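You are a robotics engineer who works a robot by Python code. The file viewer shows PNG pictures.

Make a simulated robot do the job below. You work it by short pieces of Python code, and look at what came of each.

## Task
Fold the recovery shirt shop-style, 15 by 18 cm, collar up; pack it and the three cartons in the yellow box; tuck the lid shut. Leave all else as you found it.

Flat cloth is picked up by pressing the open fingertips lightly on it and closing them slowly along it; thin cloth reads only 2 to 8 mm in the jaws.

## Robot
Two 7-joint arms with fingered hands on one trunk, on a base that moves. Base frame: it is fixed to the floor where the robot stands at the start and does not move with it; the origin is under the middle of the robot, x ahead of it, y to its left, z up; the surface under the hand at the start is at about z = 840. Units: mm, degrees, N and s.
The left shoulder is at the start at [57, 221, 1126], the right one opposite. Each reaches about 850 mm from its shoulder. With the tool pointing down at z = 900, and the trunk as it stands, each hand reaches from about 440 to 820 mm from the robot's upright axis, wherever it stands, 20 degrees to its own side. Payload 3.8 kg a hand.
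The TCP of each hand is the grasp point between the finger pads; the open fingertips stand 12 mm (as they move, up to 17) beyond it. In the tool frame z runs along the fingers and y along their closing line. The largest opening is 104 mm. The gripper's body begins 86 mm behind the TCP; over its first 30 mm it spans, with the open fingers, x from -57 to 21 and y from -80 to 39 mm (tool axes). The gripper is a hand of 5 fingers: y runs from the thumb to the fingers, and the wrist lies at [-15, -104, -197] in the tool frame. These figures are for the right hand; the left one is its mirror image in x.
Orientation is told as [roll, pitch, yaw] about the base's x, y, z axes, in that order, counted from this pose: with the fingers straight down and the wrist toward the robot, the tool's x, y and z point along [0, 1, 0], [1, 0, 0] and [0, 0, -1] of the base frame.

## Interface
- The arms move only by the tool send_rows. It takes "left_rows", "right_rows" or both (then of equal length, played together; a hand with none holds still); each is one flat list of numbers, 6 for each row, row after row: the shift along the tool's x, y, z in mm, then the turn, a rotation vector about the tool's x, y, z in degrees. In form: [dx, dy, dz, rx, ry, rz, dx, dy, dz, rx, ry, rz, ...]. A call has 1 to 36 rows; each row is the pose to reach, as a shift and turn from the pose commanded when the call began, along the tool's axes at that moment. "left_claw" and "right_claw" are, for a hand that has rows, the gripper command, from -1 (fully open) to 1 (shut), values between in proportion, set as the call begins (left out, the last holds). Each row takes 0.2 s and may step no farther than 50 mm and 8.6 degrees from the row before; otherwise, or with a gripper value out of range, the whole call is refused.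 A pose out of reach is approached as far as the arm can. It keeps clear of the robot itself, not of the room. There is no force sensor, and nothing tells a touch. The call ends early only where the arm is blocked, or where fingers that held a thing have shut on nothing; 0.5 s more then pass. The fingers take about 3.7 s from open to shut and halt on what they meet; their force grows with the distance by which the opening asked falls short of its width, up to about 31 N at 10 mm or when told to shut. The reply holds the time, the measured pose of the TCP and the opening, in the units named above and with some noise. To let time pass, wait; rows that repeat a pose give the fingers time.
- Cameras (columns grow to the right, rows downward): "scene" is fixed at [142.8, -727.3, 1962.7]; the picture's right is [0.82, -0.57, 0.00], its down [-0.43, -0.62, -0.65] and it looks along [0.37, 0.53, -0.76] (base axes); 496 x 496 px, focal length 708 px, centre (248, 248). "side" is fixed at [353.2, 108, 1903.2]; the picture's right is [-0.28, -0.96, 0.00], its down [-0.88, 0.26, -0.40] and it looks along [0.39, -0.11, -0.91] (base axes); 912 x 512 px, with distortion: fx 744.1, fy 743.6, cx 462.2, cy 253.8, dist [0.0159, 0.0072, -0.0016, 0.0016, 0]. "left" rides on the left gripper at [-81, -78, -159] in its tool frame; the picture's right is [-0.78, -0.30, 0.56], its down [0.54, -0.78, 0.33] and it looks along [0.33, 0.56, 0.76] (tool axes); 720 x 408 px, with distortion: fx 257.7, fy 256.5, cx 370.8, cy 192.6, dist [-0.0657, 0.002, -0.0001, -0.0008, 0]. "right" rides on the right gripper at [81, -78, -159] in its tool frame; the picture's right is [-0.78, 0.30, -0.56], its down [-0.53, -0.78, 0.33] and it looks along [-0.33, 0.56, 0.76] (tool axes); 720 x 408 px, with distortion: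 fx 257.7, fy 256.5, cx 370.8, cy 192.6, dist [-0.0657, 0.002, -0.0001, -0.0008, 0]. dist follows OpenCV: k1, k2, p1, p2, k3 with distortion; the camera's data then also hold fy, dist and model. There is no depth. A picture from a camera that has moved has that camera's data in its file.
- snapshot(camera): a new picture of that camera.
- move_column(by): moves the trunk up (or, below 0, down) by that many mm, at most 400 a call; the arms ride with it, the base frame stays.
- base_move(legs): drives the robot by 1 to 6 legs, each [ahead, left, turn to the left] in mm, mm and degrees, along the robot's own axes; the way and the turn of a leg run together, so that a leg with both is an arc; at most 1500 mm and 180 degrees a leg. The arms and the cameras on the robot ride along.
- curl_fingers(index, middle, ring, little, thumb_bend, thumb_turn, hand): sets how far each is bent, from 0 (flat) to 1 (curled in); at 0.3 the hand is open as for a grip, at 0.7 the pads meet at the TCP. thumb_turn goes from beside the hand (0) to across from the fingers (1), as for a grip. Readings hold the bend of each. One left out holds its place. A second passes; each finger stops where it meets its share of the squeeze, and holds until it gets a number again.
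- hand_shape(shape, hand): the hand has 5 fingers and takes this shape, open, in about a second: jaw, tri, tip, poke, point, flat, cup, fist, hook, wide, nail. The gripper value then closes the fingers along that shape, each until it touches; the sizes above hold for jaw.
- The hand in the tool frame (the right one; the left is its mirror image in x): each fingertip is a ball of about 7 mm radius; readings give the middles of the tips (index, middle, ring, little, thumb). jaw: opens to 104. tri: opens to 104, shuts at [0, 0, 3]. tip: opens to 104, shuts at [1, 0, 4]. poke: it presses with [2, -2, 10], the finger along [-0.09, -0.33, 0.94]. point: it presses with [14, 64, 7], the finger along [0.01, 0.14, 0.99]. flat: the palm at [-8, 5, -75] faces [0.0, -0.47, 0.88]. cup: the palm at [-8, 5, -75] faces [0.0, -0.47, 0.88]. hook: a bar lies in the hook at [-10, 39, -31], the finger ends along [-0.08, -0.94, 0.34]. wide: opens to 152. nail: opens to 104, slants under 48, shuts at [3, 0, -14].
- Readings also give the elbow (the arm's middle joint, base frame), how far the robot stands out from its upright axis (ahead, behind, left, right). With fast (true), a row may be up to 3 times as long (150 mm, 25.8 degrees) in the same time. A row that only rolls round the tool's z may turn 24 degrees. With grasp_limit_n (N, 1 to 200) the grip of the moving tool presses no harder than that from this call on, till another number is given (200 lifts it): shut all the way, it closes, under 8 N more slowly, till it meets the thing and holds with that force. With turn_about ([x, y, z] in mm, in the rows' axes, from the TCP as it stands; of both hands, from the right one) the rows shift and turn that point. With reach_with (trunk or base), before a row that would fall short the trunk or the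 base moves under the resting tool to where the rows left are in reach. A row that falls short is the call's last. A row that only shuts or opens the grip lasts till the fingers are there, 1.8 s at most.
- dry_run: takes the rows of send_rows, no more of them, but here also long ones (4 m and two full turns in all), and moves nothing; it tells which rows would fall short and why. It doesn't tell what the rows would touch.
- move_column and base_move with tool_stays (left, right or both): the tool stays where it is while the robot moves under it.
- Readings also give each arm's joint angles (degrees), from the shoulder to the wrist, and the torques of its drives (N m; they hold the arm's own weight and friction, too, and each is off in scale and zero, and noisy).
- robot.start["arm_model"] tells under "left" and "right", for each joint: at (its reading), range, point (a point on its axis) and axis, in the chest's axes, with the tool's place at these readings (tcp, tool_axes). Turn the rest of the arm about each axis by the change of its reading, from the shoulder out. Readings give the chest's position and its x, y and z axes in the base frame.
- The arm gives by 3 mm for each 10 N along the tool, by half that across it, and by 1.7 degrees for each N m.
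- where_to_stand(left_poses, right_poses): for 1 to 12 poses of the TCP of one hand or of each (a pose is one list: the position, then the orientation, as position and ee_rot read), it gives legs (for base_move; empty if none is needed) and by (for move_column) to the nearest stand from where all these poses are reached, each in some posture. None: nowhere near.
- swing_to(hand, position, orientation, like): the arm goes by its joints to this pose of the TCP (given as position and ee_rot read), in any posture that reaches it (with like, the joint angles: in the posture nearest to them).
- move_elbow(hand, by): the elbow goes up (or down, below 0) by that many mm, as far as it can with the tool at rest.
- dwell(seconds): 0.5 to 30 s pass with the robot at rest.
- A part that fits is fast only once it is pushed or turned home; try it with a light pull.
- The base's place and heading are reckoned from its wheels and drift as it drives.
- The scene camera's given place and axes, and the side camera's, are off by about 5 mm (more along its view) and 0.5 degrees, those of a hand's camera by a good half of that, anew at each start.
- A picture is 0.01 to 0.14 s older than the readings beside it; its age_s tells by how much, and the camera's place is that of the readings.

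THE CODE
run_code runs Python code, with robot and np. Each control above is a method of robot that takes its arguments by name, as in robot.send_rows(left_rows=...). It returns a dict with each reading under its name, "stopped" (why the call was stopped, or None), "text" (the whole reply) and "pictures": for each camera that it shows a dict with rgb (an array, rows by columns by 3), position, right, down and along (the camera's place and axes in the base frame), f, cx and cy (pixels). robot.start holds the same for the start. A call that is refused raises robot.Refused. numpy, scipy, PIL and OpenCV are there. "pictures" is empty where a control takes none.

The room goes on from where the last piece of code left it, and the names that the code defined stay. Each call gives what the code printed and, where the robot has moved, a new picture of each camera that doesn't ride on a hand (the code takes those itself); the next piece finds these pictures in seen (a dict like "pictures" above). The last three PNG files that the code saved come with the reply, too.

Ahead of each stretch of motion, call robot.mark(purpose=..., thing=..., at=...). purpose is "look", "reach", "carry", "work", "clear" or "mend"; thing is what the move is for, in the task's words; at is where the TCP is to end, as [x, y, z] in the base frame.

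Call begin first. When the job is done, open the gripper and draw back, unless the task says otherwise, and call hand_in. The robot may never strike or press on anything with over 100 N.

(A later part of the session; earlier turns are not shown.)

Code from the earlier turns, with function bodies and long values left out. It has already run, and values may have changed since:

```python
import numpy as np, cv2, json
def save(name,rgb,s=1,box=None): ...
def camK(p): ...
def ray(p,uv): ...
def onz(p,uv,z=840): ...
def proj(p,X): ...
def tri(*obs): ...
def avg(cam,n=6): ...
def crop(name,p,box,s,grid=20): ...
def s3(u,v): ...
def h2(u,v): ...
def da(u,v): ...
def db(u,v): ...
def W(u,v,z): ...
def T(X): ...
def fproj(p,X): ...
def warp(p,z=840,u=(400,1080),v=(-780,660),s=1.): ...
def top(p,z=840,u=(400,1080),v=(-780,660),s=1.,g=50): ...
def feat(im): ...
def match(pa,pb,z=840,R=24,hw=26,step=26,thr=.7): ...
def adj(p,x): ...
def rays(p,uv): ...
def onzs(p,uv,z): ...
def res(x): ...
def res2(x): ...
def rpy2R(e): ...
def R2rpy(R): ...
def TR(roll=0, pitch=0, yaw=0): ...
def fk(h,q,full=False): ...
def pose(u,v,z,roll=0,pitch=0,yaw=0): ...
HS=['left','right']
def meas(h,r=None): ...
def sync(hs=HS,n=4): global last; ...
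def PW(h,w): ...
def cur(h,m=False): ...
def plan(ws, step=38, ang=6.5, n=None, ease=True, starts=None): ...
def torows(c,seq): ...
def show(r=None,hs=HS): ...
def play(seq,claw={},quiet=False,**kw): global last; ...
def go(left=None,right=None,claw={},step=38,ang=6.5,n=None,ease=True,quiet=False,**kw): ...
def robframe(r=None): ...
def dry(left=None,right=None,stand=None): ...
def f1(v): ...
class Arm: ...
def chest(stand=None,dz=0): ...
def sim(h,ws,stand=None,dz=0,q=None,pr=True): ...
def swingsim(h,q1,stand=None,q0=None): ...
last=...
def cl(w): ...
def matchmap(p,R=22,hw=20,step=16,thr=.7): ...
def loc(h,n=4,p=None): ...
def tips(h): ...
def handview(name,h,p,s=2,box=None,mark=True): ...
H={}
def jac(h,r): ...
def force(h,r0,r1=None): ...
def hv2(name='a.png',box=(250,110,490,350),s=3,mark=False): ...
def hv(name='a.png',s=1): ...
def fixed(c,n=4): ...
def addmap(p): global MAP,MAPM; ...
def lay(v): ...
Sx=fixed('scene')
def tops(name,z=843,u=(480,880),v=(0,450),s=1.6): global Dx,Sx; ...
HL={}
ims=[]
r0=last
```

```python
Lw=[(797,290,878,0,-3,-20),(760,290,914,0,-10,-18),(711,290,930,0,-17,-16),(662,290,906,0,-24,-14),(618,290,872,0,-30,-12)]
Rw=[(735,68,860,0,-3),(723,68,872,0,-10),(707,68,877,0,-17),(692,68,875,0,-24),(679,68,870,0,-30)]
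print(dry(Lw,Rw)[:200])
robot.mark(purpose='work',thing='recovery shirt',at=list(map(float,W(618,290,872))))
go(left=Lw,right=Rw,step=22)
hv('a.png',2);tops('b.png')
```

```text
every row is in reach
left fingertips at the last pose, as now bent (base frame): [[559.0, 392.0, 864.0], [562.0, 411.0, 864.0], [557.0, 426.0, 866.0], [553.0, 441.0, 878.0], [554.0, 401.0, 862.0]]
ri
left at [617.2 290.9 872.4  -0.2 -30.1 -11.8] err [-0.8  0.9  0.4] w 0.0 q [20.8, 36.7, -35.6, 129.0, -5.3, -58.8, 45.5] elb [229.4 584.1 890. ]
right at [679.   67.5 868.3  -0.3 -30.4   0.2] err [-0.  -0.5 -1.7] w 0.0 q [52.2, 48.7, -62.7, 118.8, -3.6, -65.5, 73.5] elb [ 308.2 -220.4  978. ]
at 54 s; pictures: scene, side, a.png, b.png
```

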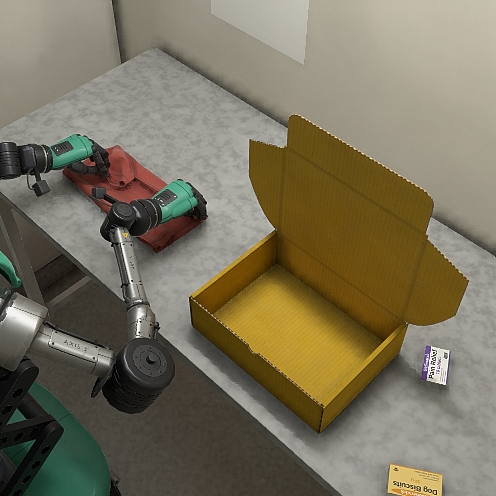

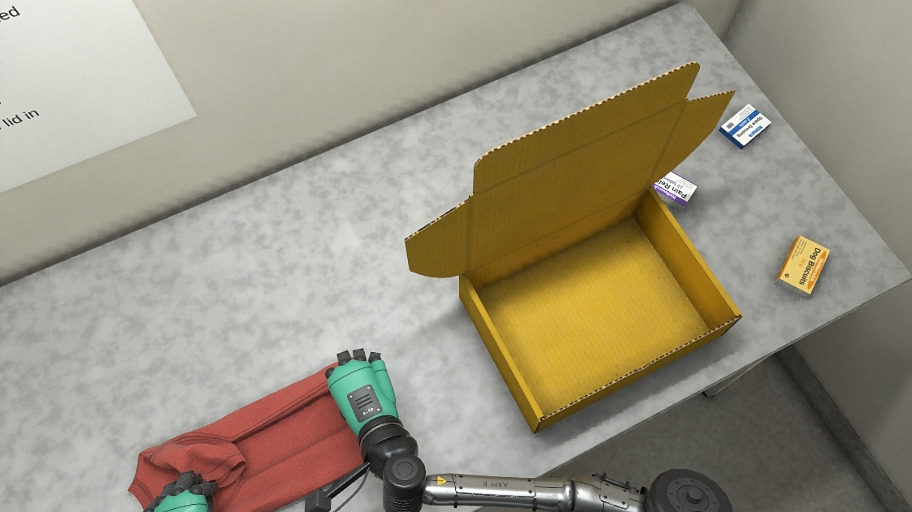

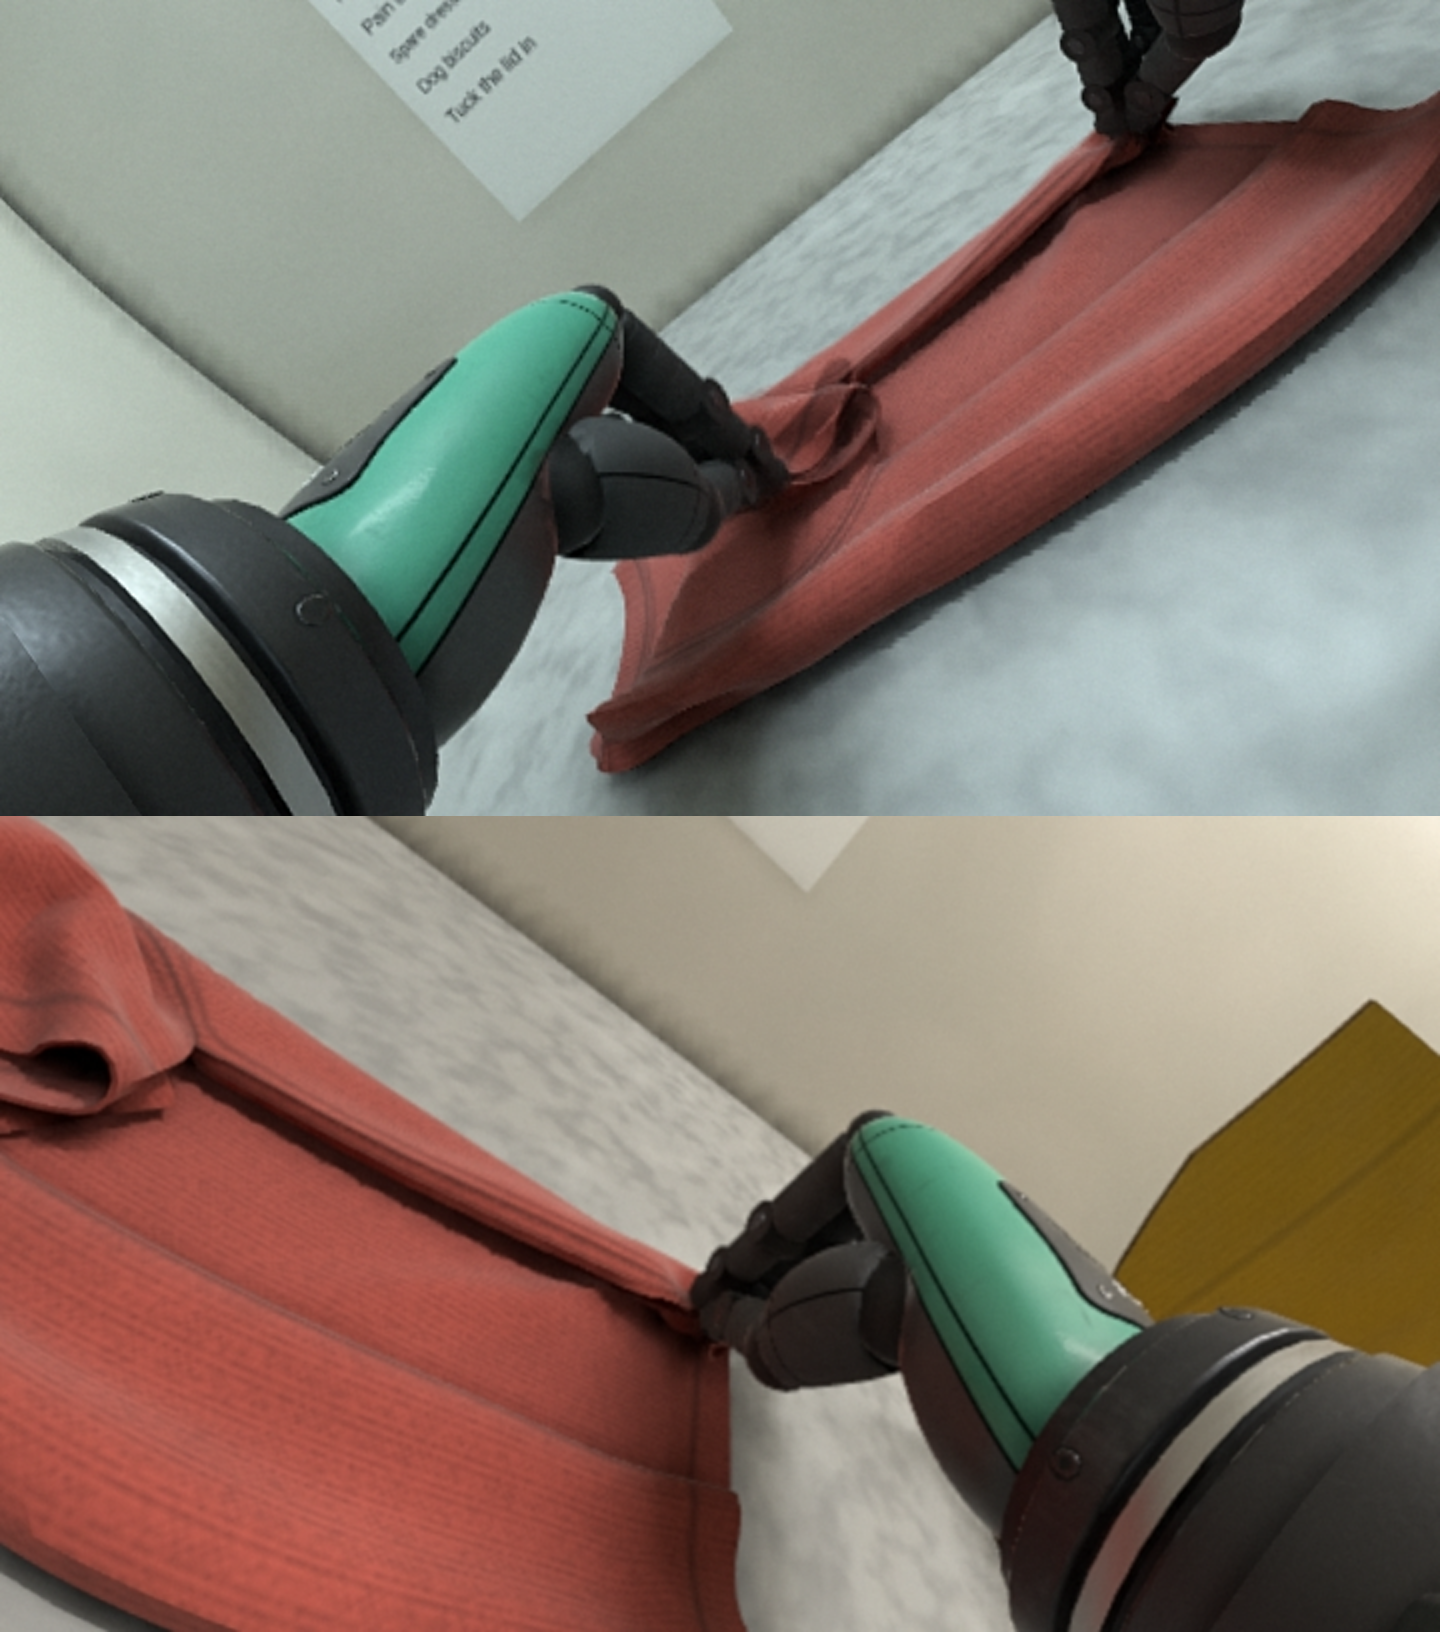

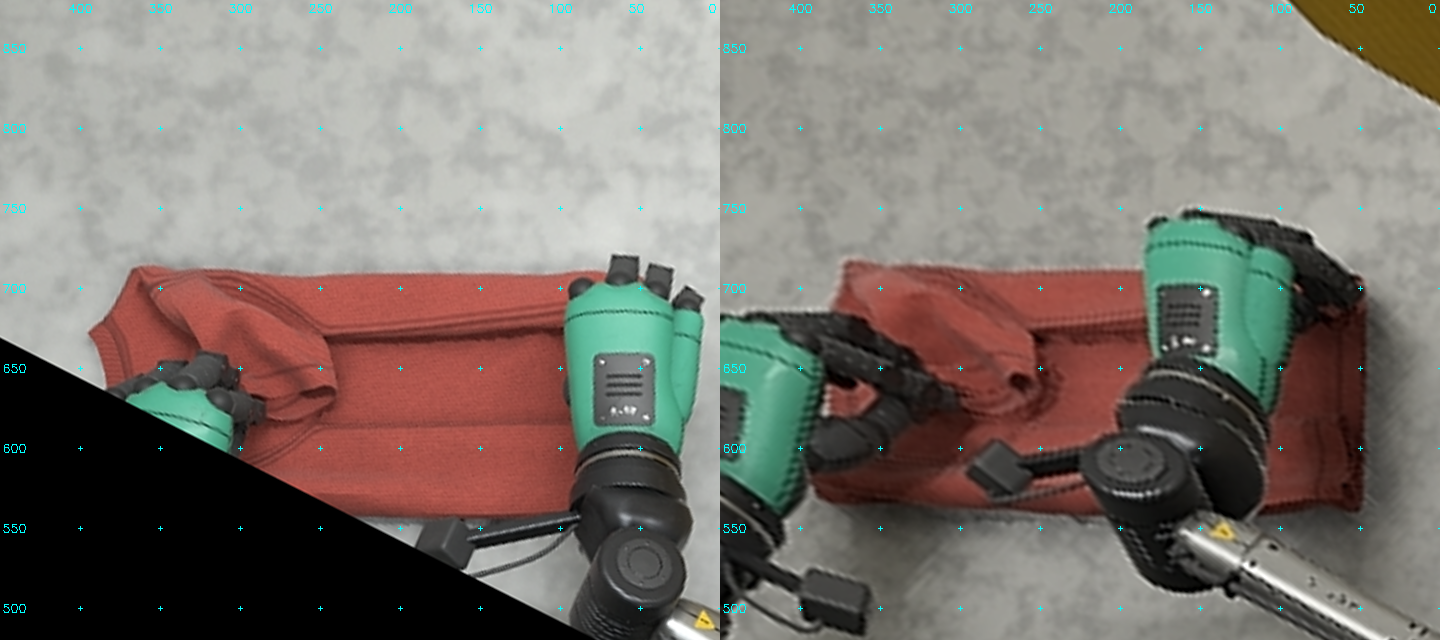

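```python
go(left=[(607,290,870,0,-30,-12)],right=[(664,68,866,0,-30)],n=2)
print(last['clock'])
robot.mark(purpose='clear',thing='recovery shirt',at=list(map(float,W(590,290,876))))
go(left=[(590,292,876,0,-30,-12)],right=[(648,68,870,0,-30)],claw={'left':cl(26),'right':cl(26)},n=6,ease=False)
print(last['clock'])
hv('a.png',2);tops('b.png')
```

```text
left at [606.2 290.5 870.5  -0.2 -30.1 -11.8] err [-0.8  0.5  0.5] w 0.0 q [18.9, 37.2, -35.6, 130.8, -6.5, -59.1, 46.0] elb [221.7 586.8 890.1]
right at [663.5  67.8 865.   -0.2 -30.3   0.2] err [-0.5 -0.2 -1. ] w 0.0 q [50.5, 50.0, -62.8, 121.6, -5.0, -66.7, 74.6] elb [ 300.5 -224.7  976.9]
56.6
left at [588.6 292.3 875.9  -0.2 -30.1 -11.8] err [-1.4  0.3 -0.1] w 24.3 q [16.4, 38.7, -34.9, 134.6, -7.4, -60.6, 46.6] elb [210.4 593.9 892. ]
right at [647.8  67.7 869.2  -0.2 -30.3   0.1] err [-0.2 -0.3 -0.8] w 26.6 q [49.3, 51.4, -62.6, 125.1, -5.6, -68.6, 75.0] elb [ 294.1 -230.7  979.1]
58.8
at 59 s; pictures: scene, side, a.png, b.png
```

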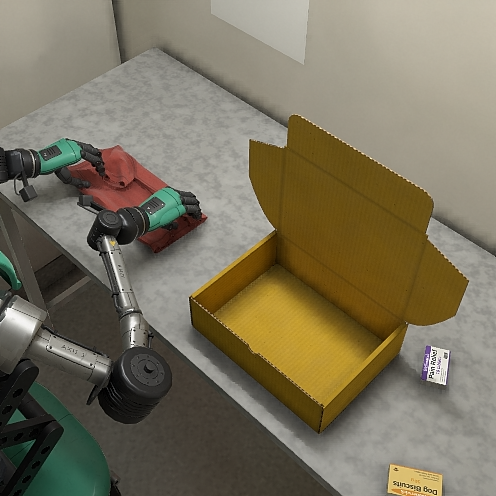

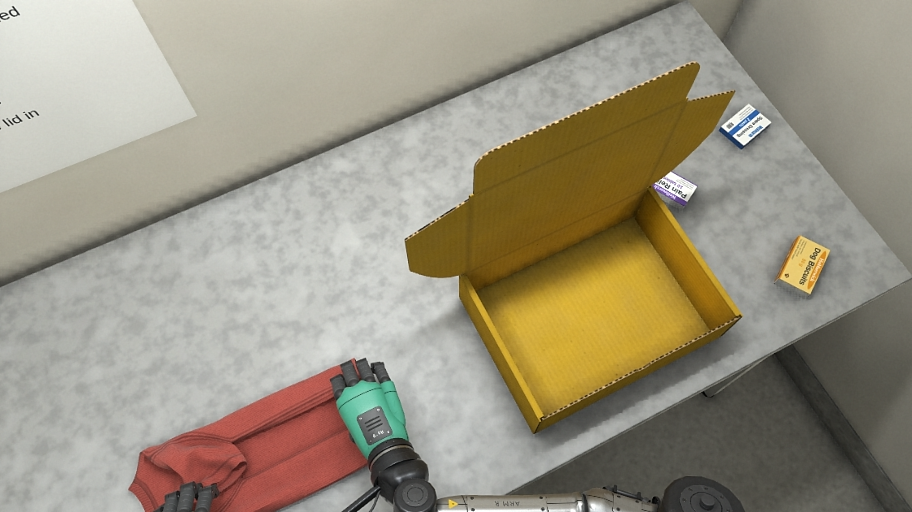

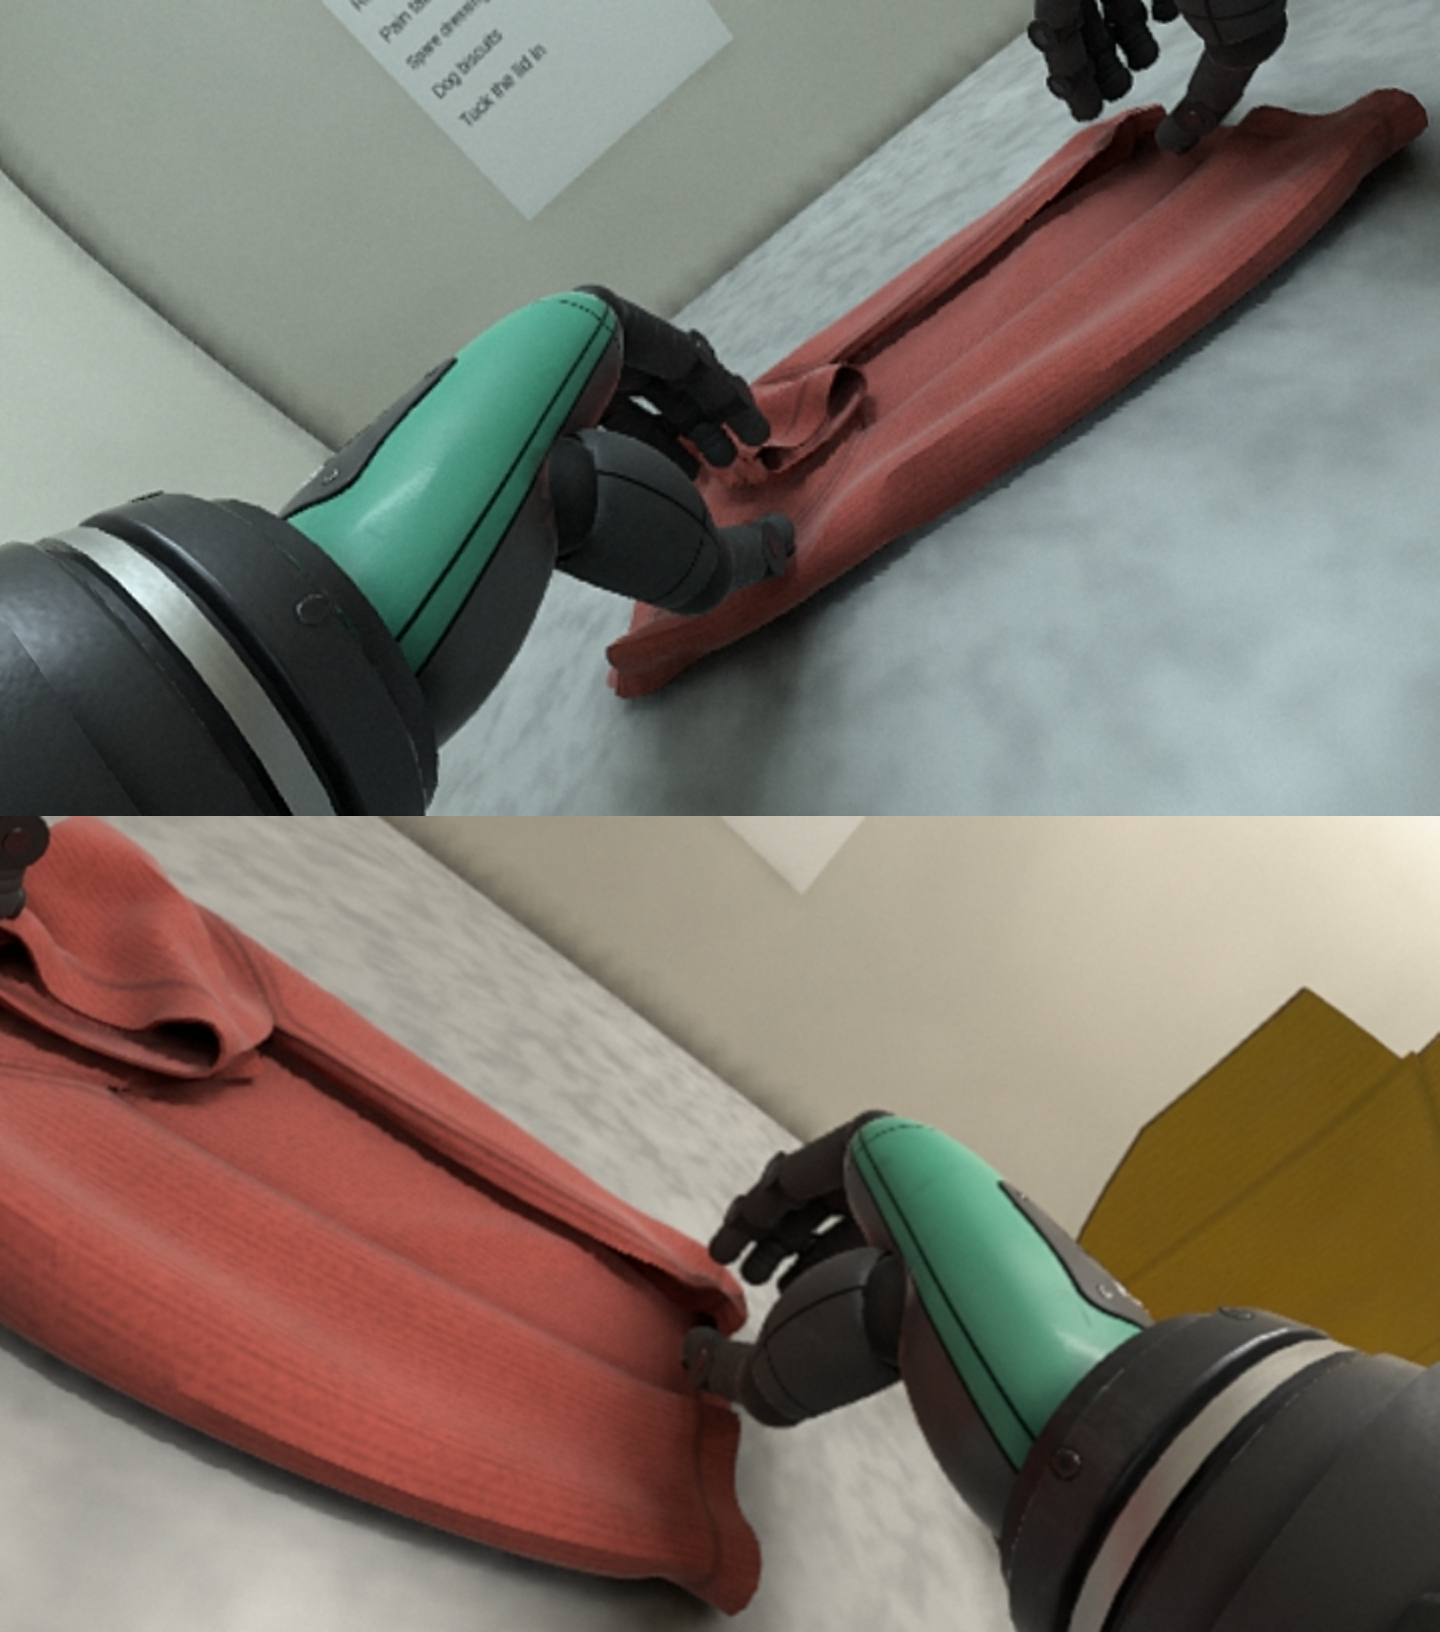

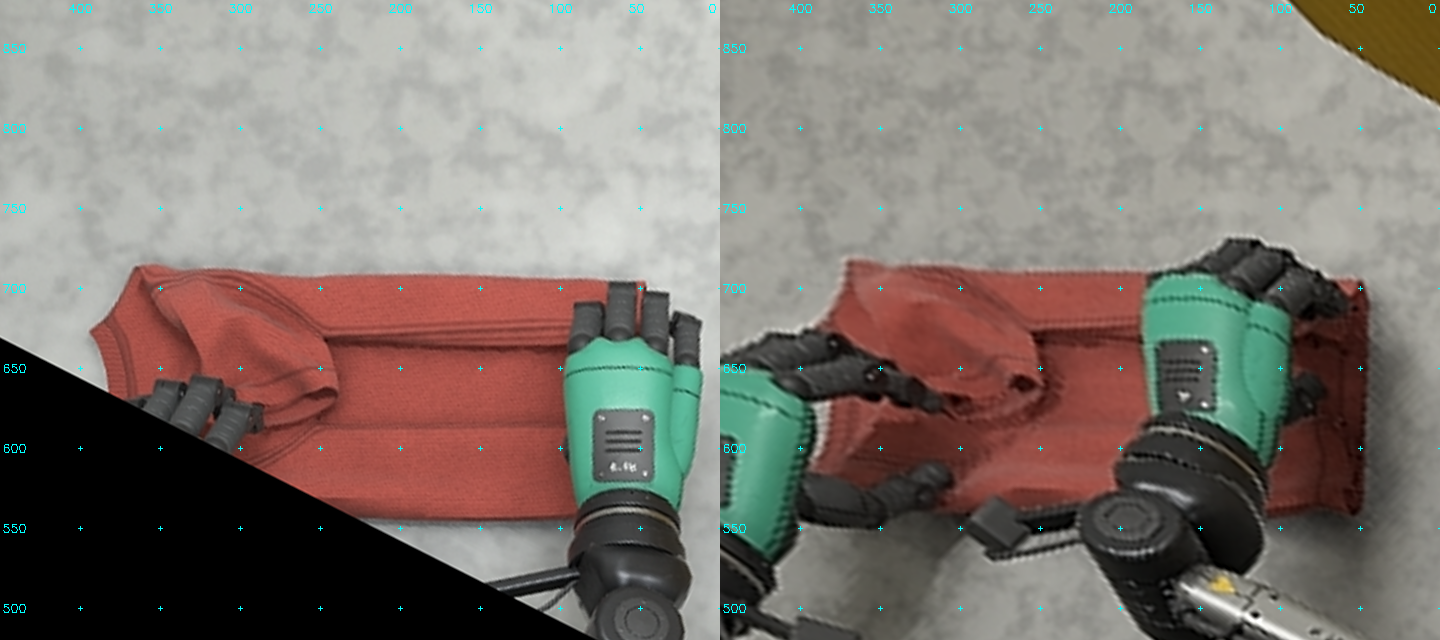

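```python
Lap=[(590,292,915,0,-25,-15),(650,220,945,0,-10,-55),(686,100,920,0,0,-85),(686,58,875,0,0,-90)]
Rap=[(645,68,910,0,-25,3),(600,55,925,0,-8,45),(580,56,905,0,0,85),(580,56,875,0,0,90)]
def hf(u,s): return [(u,58,850,0,0,90*s),(u,110,925,0,6*s,90*s),(u,205,975,0,14*s,90*s),(u,290,925,0,22*s,90*s),(u,350,885,0,26*s,90*s)]
sim('left',Lap+hf(686,-1));sim('right',Rap+hf(580,1))
print(dry(Lap+hf(686,-1),Rap+hf(580,1)))
```

```text
[590 292 915   0 -25 -15] e0 m8(j4) [ 27  41 -34 136   9 -70  42] elb [252 603 913] wr [ 423  354 1044]
[650 220 945   0 -10 -55] e0 m42(j4) [ 64  34 -48 102  66 -67  -3] elb [378 568 995] wr [ 585  342 1115]
[686 100 920   0   0 -85] e0 m25(j2) [ 82   2 -58  54  81 -75 -42] elb [ 441  410 1052] wr [ 693  207 1111]
[686  58 875   0   0 -90] e0 m14(j2) [ 83  -9 -60  37  83 -72 -54] elb [ 434  354 1057] wr [ 702  164 1066]
[686  58 850   0   0 -90] e0 m13(j2) [ 81 -10 -59  34  82 -70 -57] elb [ 430  349 1048] wr [ 702  164 1041]
[686 110 925   0  -6 -90] e0 m28(j2) [ 80   5 -54  55  86 -76 -50] elb [ 439  423 1042] wr [ 702  236 1104]
[686 205 975   0 -14 -90] e0 m34(j6) [ 76  20 -46  67  95 -81 -53] elb [ 425  501 1033] wr [ 702  356 1135]
[686 290 925   0 -22 -90] e0 m32(j6) [ 65  28 -36  67 102 -83 -67] elb [391 544 994] wr [ 702  462 1063]
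[686 350 885   0 -26 -90] e0 m28(j6) [ 60  30 -31  60 105 -87 -78] elb [375 557 981] wr [ 702  532 1010]
[645  68 910   0 -25   3] e0 m17(j4) [ 46  49 -48 127   9 -72  60] elb [ 295 -223  968] wr [ 468   46 1047]
[600  55 925   0  -8  45] e0 m24(j4) [ 55  61 -43 120  73 -60   3] elb [ 284 -264 1029] wr [ 518  -46 1108]
[580  56 905   0   0  85] e0 m36(j6) [ 63  52 -48 103  96 -79 -43] elb [ 327 -234 1024] wr [ 586  -47 1104]
[580  56 875   0   0  90] e0 m36(j6) [ 61  50 -50 100  97 -79 -51] elb [ 327 -228 1014] wr [ 595  -46 1074]
[580  58 850   0   0  90] e0 m38(j6) [ 58  49 -50  99  95 -77 -52] elb [ 324 -225 1003] wr [ 595  -44 1049]
[580 110 925   0   6  90] e0 m33(j6) [ 76  43 -60 101  95 -82 -38] elb [ 373 -199 1049] wr [ 595   29 1134]
[580 205 975   0  14  90] e0 m30(j6) [ 94  25 -72  91  95 -85 -25] elb [ 430 -119 1108] wr [ 595  153 1194]
[580 290 925   0  22  90] e0 m29(j2) [ 95   6 -80  76  88 -84 -22] elb [ 448  -22 1106] wr [ 595  269 1149]
[580 350 885   0  26  90] e0 m14(j2) [ 92  -9 -82  58  83 -84 -24] elb [ 437   56 1093] wr [ 595  345 1110]
every row is in reach
left fingertips at the last pose, as now bent (base frame): [[610.0, 450.0, 885.0], [627.0, 452.0, 885.0], [642.0, 457.0, 889.0], [657.0, 463.0, 900.0], [609.0, 488.0, 868.0]]
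right fingertips at the last pose, as now bent (base frame): [[498.0, 465.0, 874.0], [514.0, 468.0, 874.0], [530.0, 474.0, 877.0], [544.0, 484.0, 887.0], [510.0, 431.0, 893.0]]
at 59 s; pictures: scene, side
```

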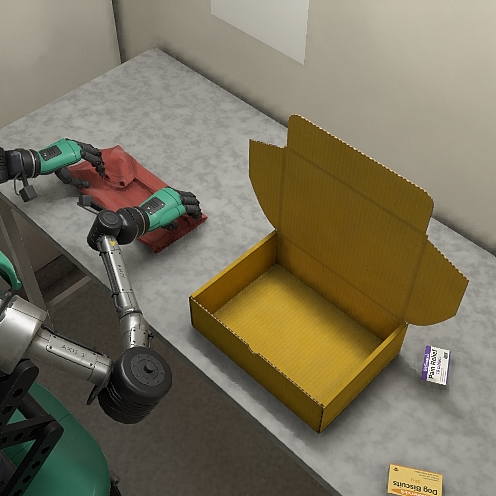

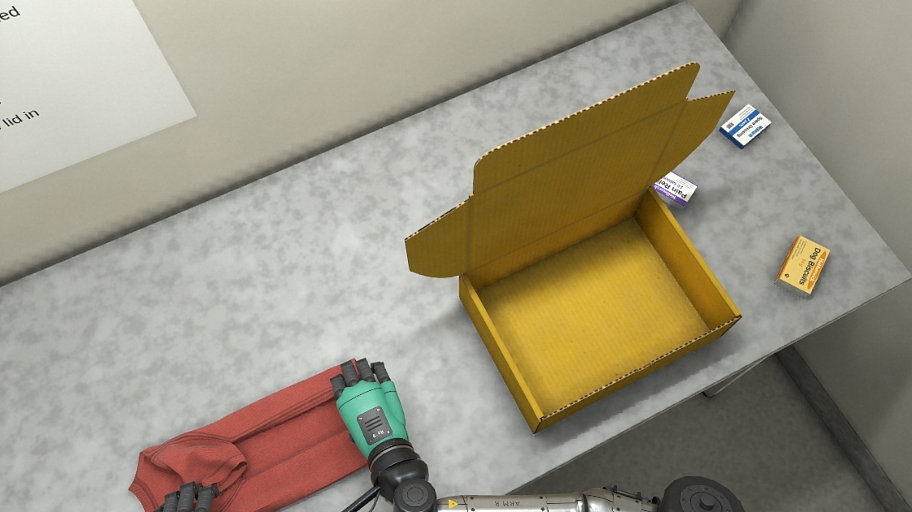

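```python
Lap=[(590,292,915,0,-25,-15),(650,220,945,0,-10,-55),(686,100,925,0,0,-85),(686,59,890,0,4,-90)]
Rap=[(645,68,910,0,-25,3),(600,55,925,0,-8,45),(580,56,910,0,-4,85),(580,58,890,0,-4,90)]
robot.mark(purpose='reach',thing='recovery shirt',at=list(map(float,W(686,59,890))))
go(left=Lap,right=Rap,claw={'left':cl(24),'right':cl(24)},step=32,ang=7)
print(last['clock'])
ims=[]
for h in HS:
    H[h]=avg(h,4);HL[h],d=loc(h,p=H[h]);ims.append(handview(None,h,H[h],2))
save('a.png',np.vstack(ims));r0=last
tops('b.png')
save('c.png',np.vstack([top(HL['left'],846,(520,740),(0,300),3,25),top(HL['right'],846,(520,740),(0,300),3,25)]))
```

```text
left at [685.   59.4 890.3   0.1   4.1 -90.1] err [-1.   0.4  0.3] w 22.7 q [86.3, -10.4, -62.9, 34.3, 83.9, -73.8, -52.3] elb [ 434.2  344.3 1075.9]
right at [579.6  57.8 889.    0.1  -4.1  90.1] err [-0.4 -0.2 -1. ] w 26.4 q [67.7, 54.4, -57.5, 100.1, 105.7, -72.8, -53.7] elb [ 323.8 -241.6 1040.2]
62.6
code4:19: RuntimeWarning: overflow encountered in cast
  q=fproj(p,X).astype(np.float32)
left n 35 res 0.13 cam shift [-3.9 -4.   1. ] rot [0.34, -0.2, -0.86] tcp true-told [-4.3 -4.2  0.9]
right n 45 res 0.18 cam shift [1.2 1.6 2.4] rot [-0.26, -0.42, -0.15] tcp true-told [2.6 0.7 2.6]
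at 63 s; pictures: scene, side, a.png, b.png, c.png
```

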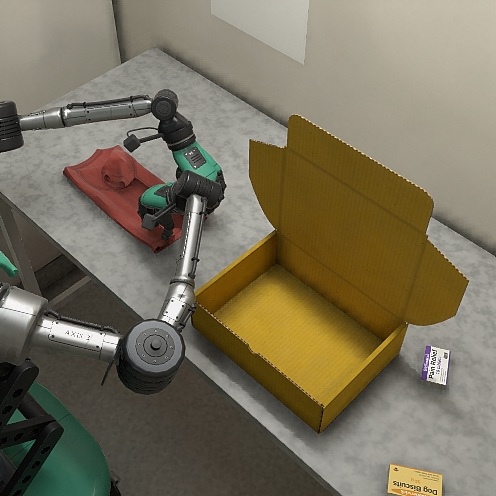

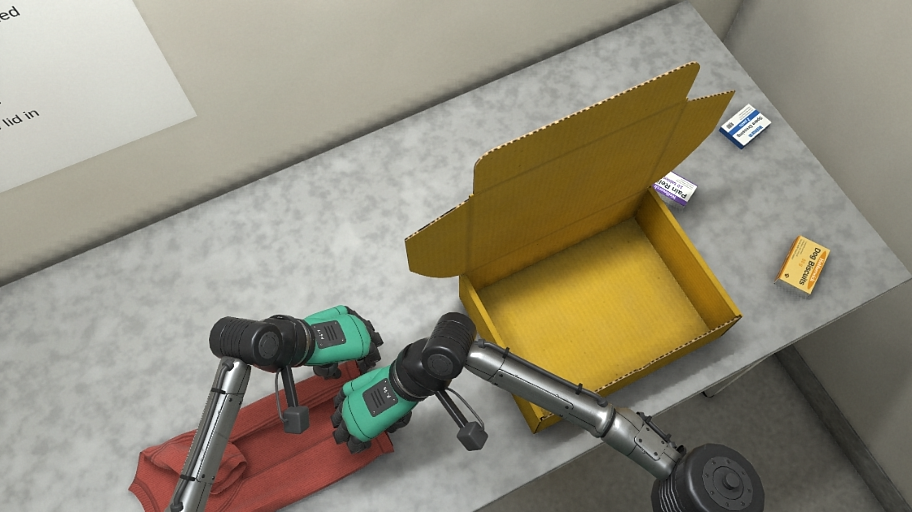

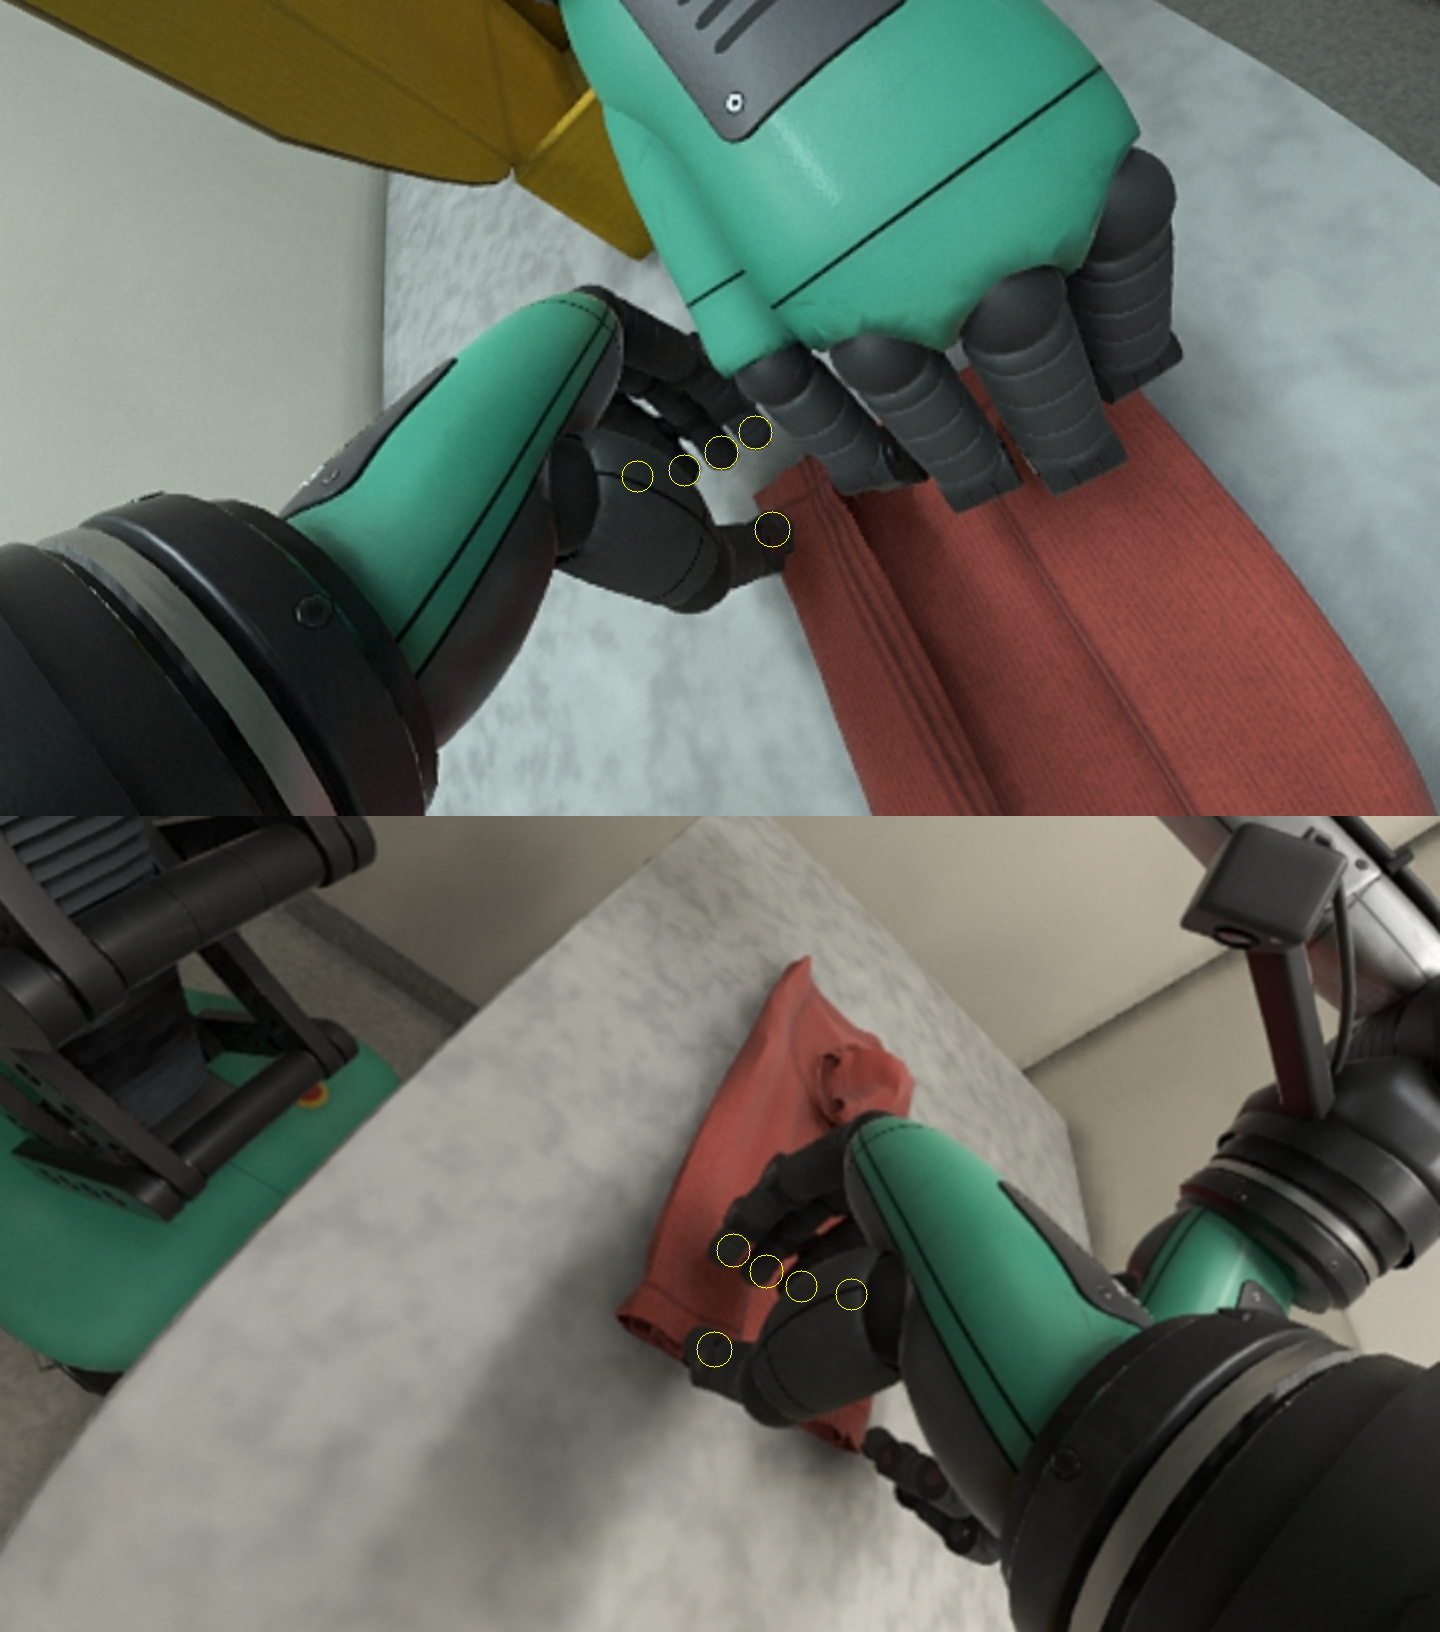

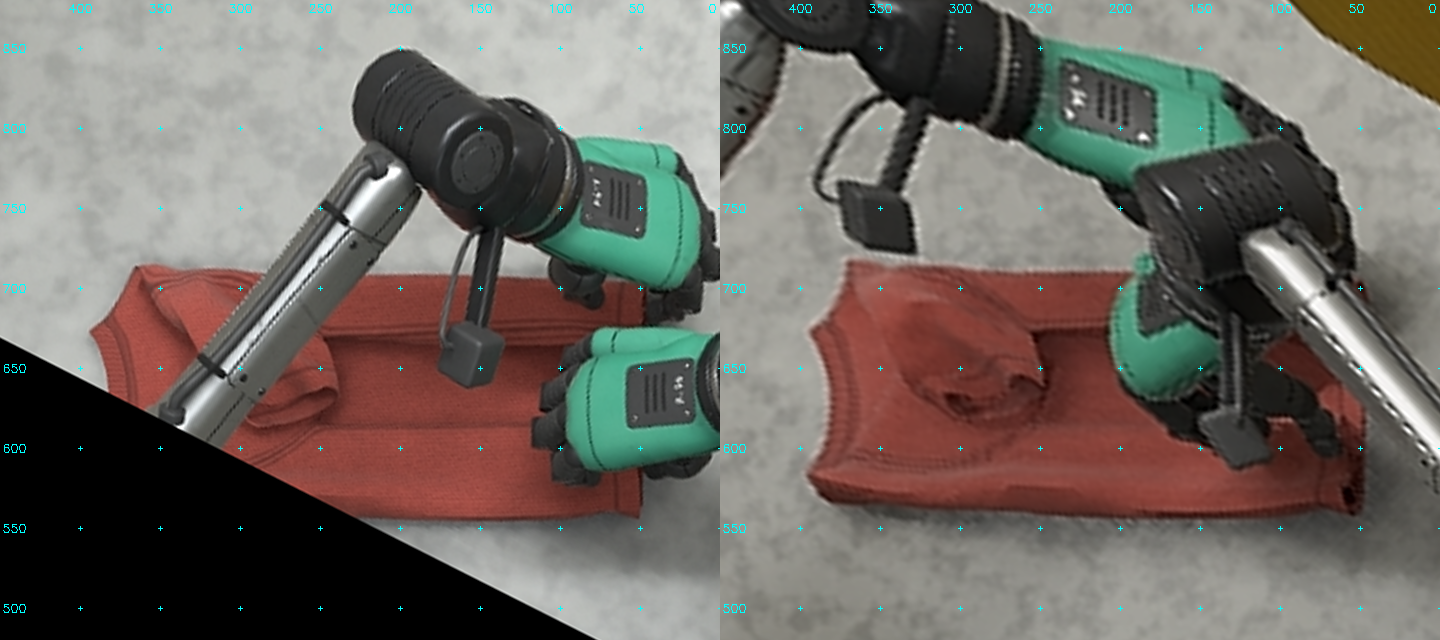

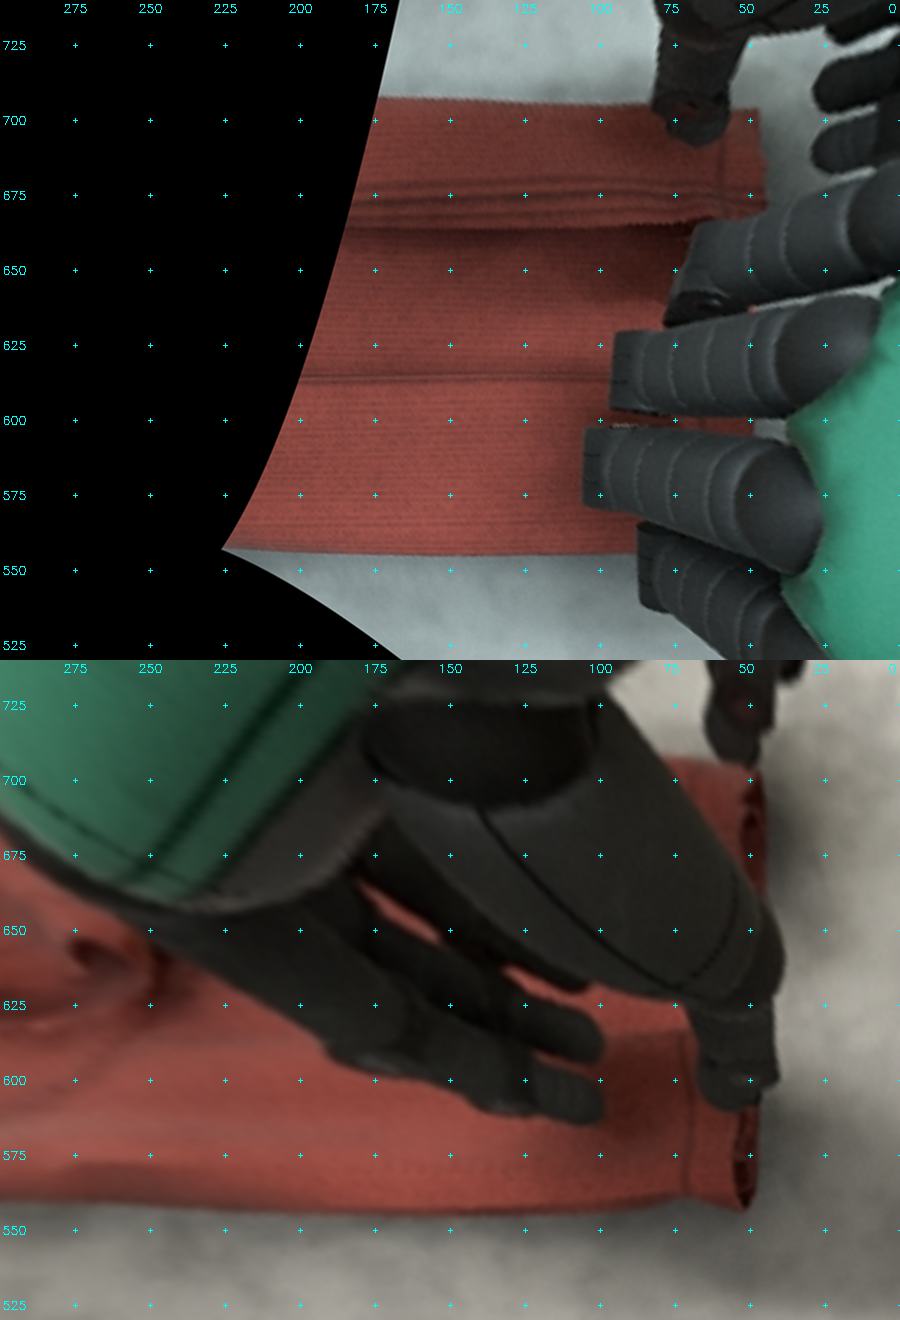

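```python
go(left=[(690,61,850,0,4,-90)],right=[(577,56,849,0,-4,90)],step=14)
for h in HS: print(h,force(h,r0))
hv2('b.png',(290,160,450,320),4)
ok=all(cur(h,True)[2]-cur(h)[2]>1.5 for h in HS);print(ok)
if ok:
    robot.mark(purpose='work',thing='recovery shirt',at=list(map(float,W(690,61,850))))
    go(left=[(690,61,850,0,4,-90)],right=[(577,56,849,0,-4,90)],claw={'left':1,'right':1},n=1)
    for h in HS: print(h,force(h,r0),last[h+'_fingertips'])
    hv2('a.png',(290,160,450,320),4);tops('c.png')
```

```text
left at [688.6  61.5 852.    0.3   4.1 -90. ] err [-1.4  0.5  2. ] w 22.7 q [86.3, -11.8, -71.2, 28.1, 92.1, -68.6, -57.2] elb [ 431.9  335.6 1072.2]
right at [577.1  56.  852.5  -0.2  -4.3  90. ] err [ 0.1 -0.   3.5] w 25.3 q [63.9, 54.6, -58.6, 99.4, 104.4, -69.3, -56.9] elb [ 317.6 -242.3 1027.9]
left [0.1 0.1 1.8]
right [1.7 1.6 8. ]
True
left at [688.2  61.5 853.1   0.    3.8 -90. ] err [-1.8  0.5  3.1] w 0.0 q [86.4, -12.0, -70.9, 27.6, 92.4, -68.9, -57.5] elb [ 431.3  334.6 1072. ]
right at [576.2  56.3 853.2  -0.2  -4.5  90. ] err [-0.8  0.3  4.2] w 0.0 q [63.9, 54.6, -58.5, 99.4, 104.5, -69.4, -56.9] elb [ 317.6 -242.3 1027.9]
left [-0.4  1.5  4.4] [[-6.5, 5.7, 5.4], [7.9, 3.5, 4.0], [27.4, -1.0, 1.0], [42.6, 1.9, -11.5], [-1.0, -8.5, 3.4]]
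right [-0.   1.9  8.8] [[6.6, 5.1, 3.9], [-13.7, 5.4, 4.5], [-28.4, 0.1, -0.8], [-42.2, 1.9, -11.9], [-3.0, -4.6, 3.0]]
at 66 s; pictures: scene, side, b.png, a.png, c.png
```

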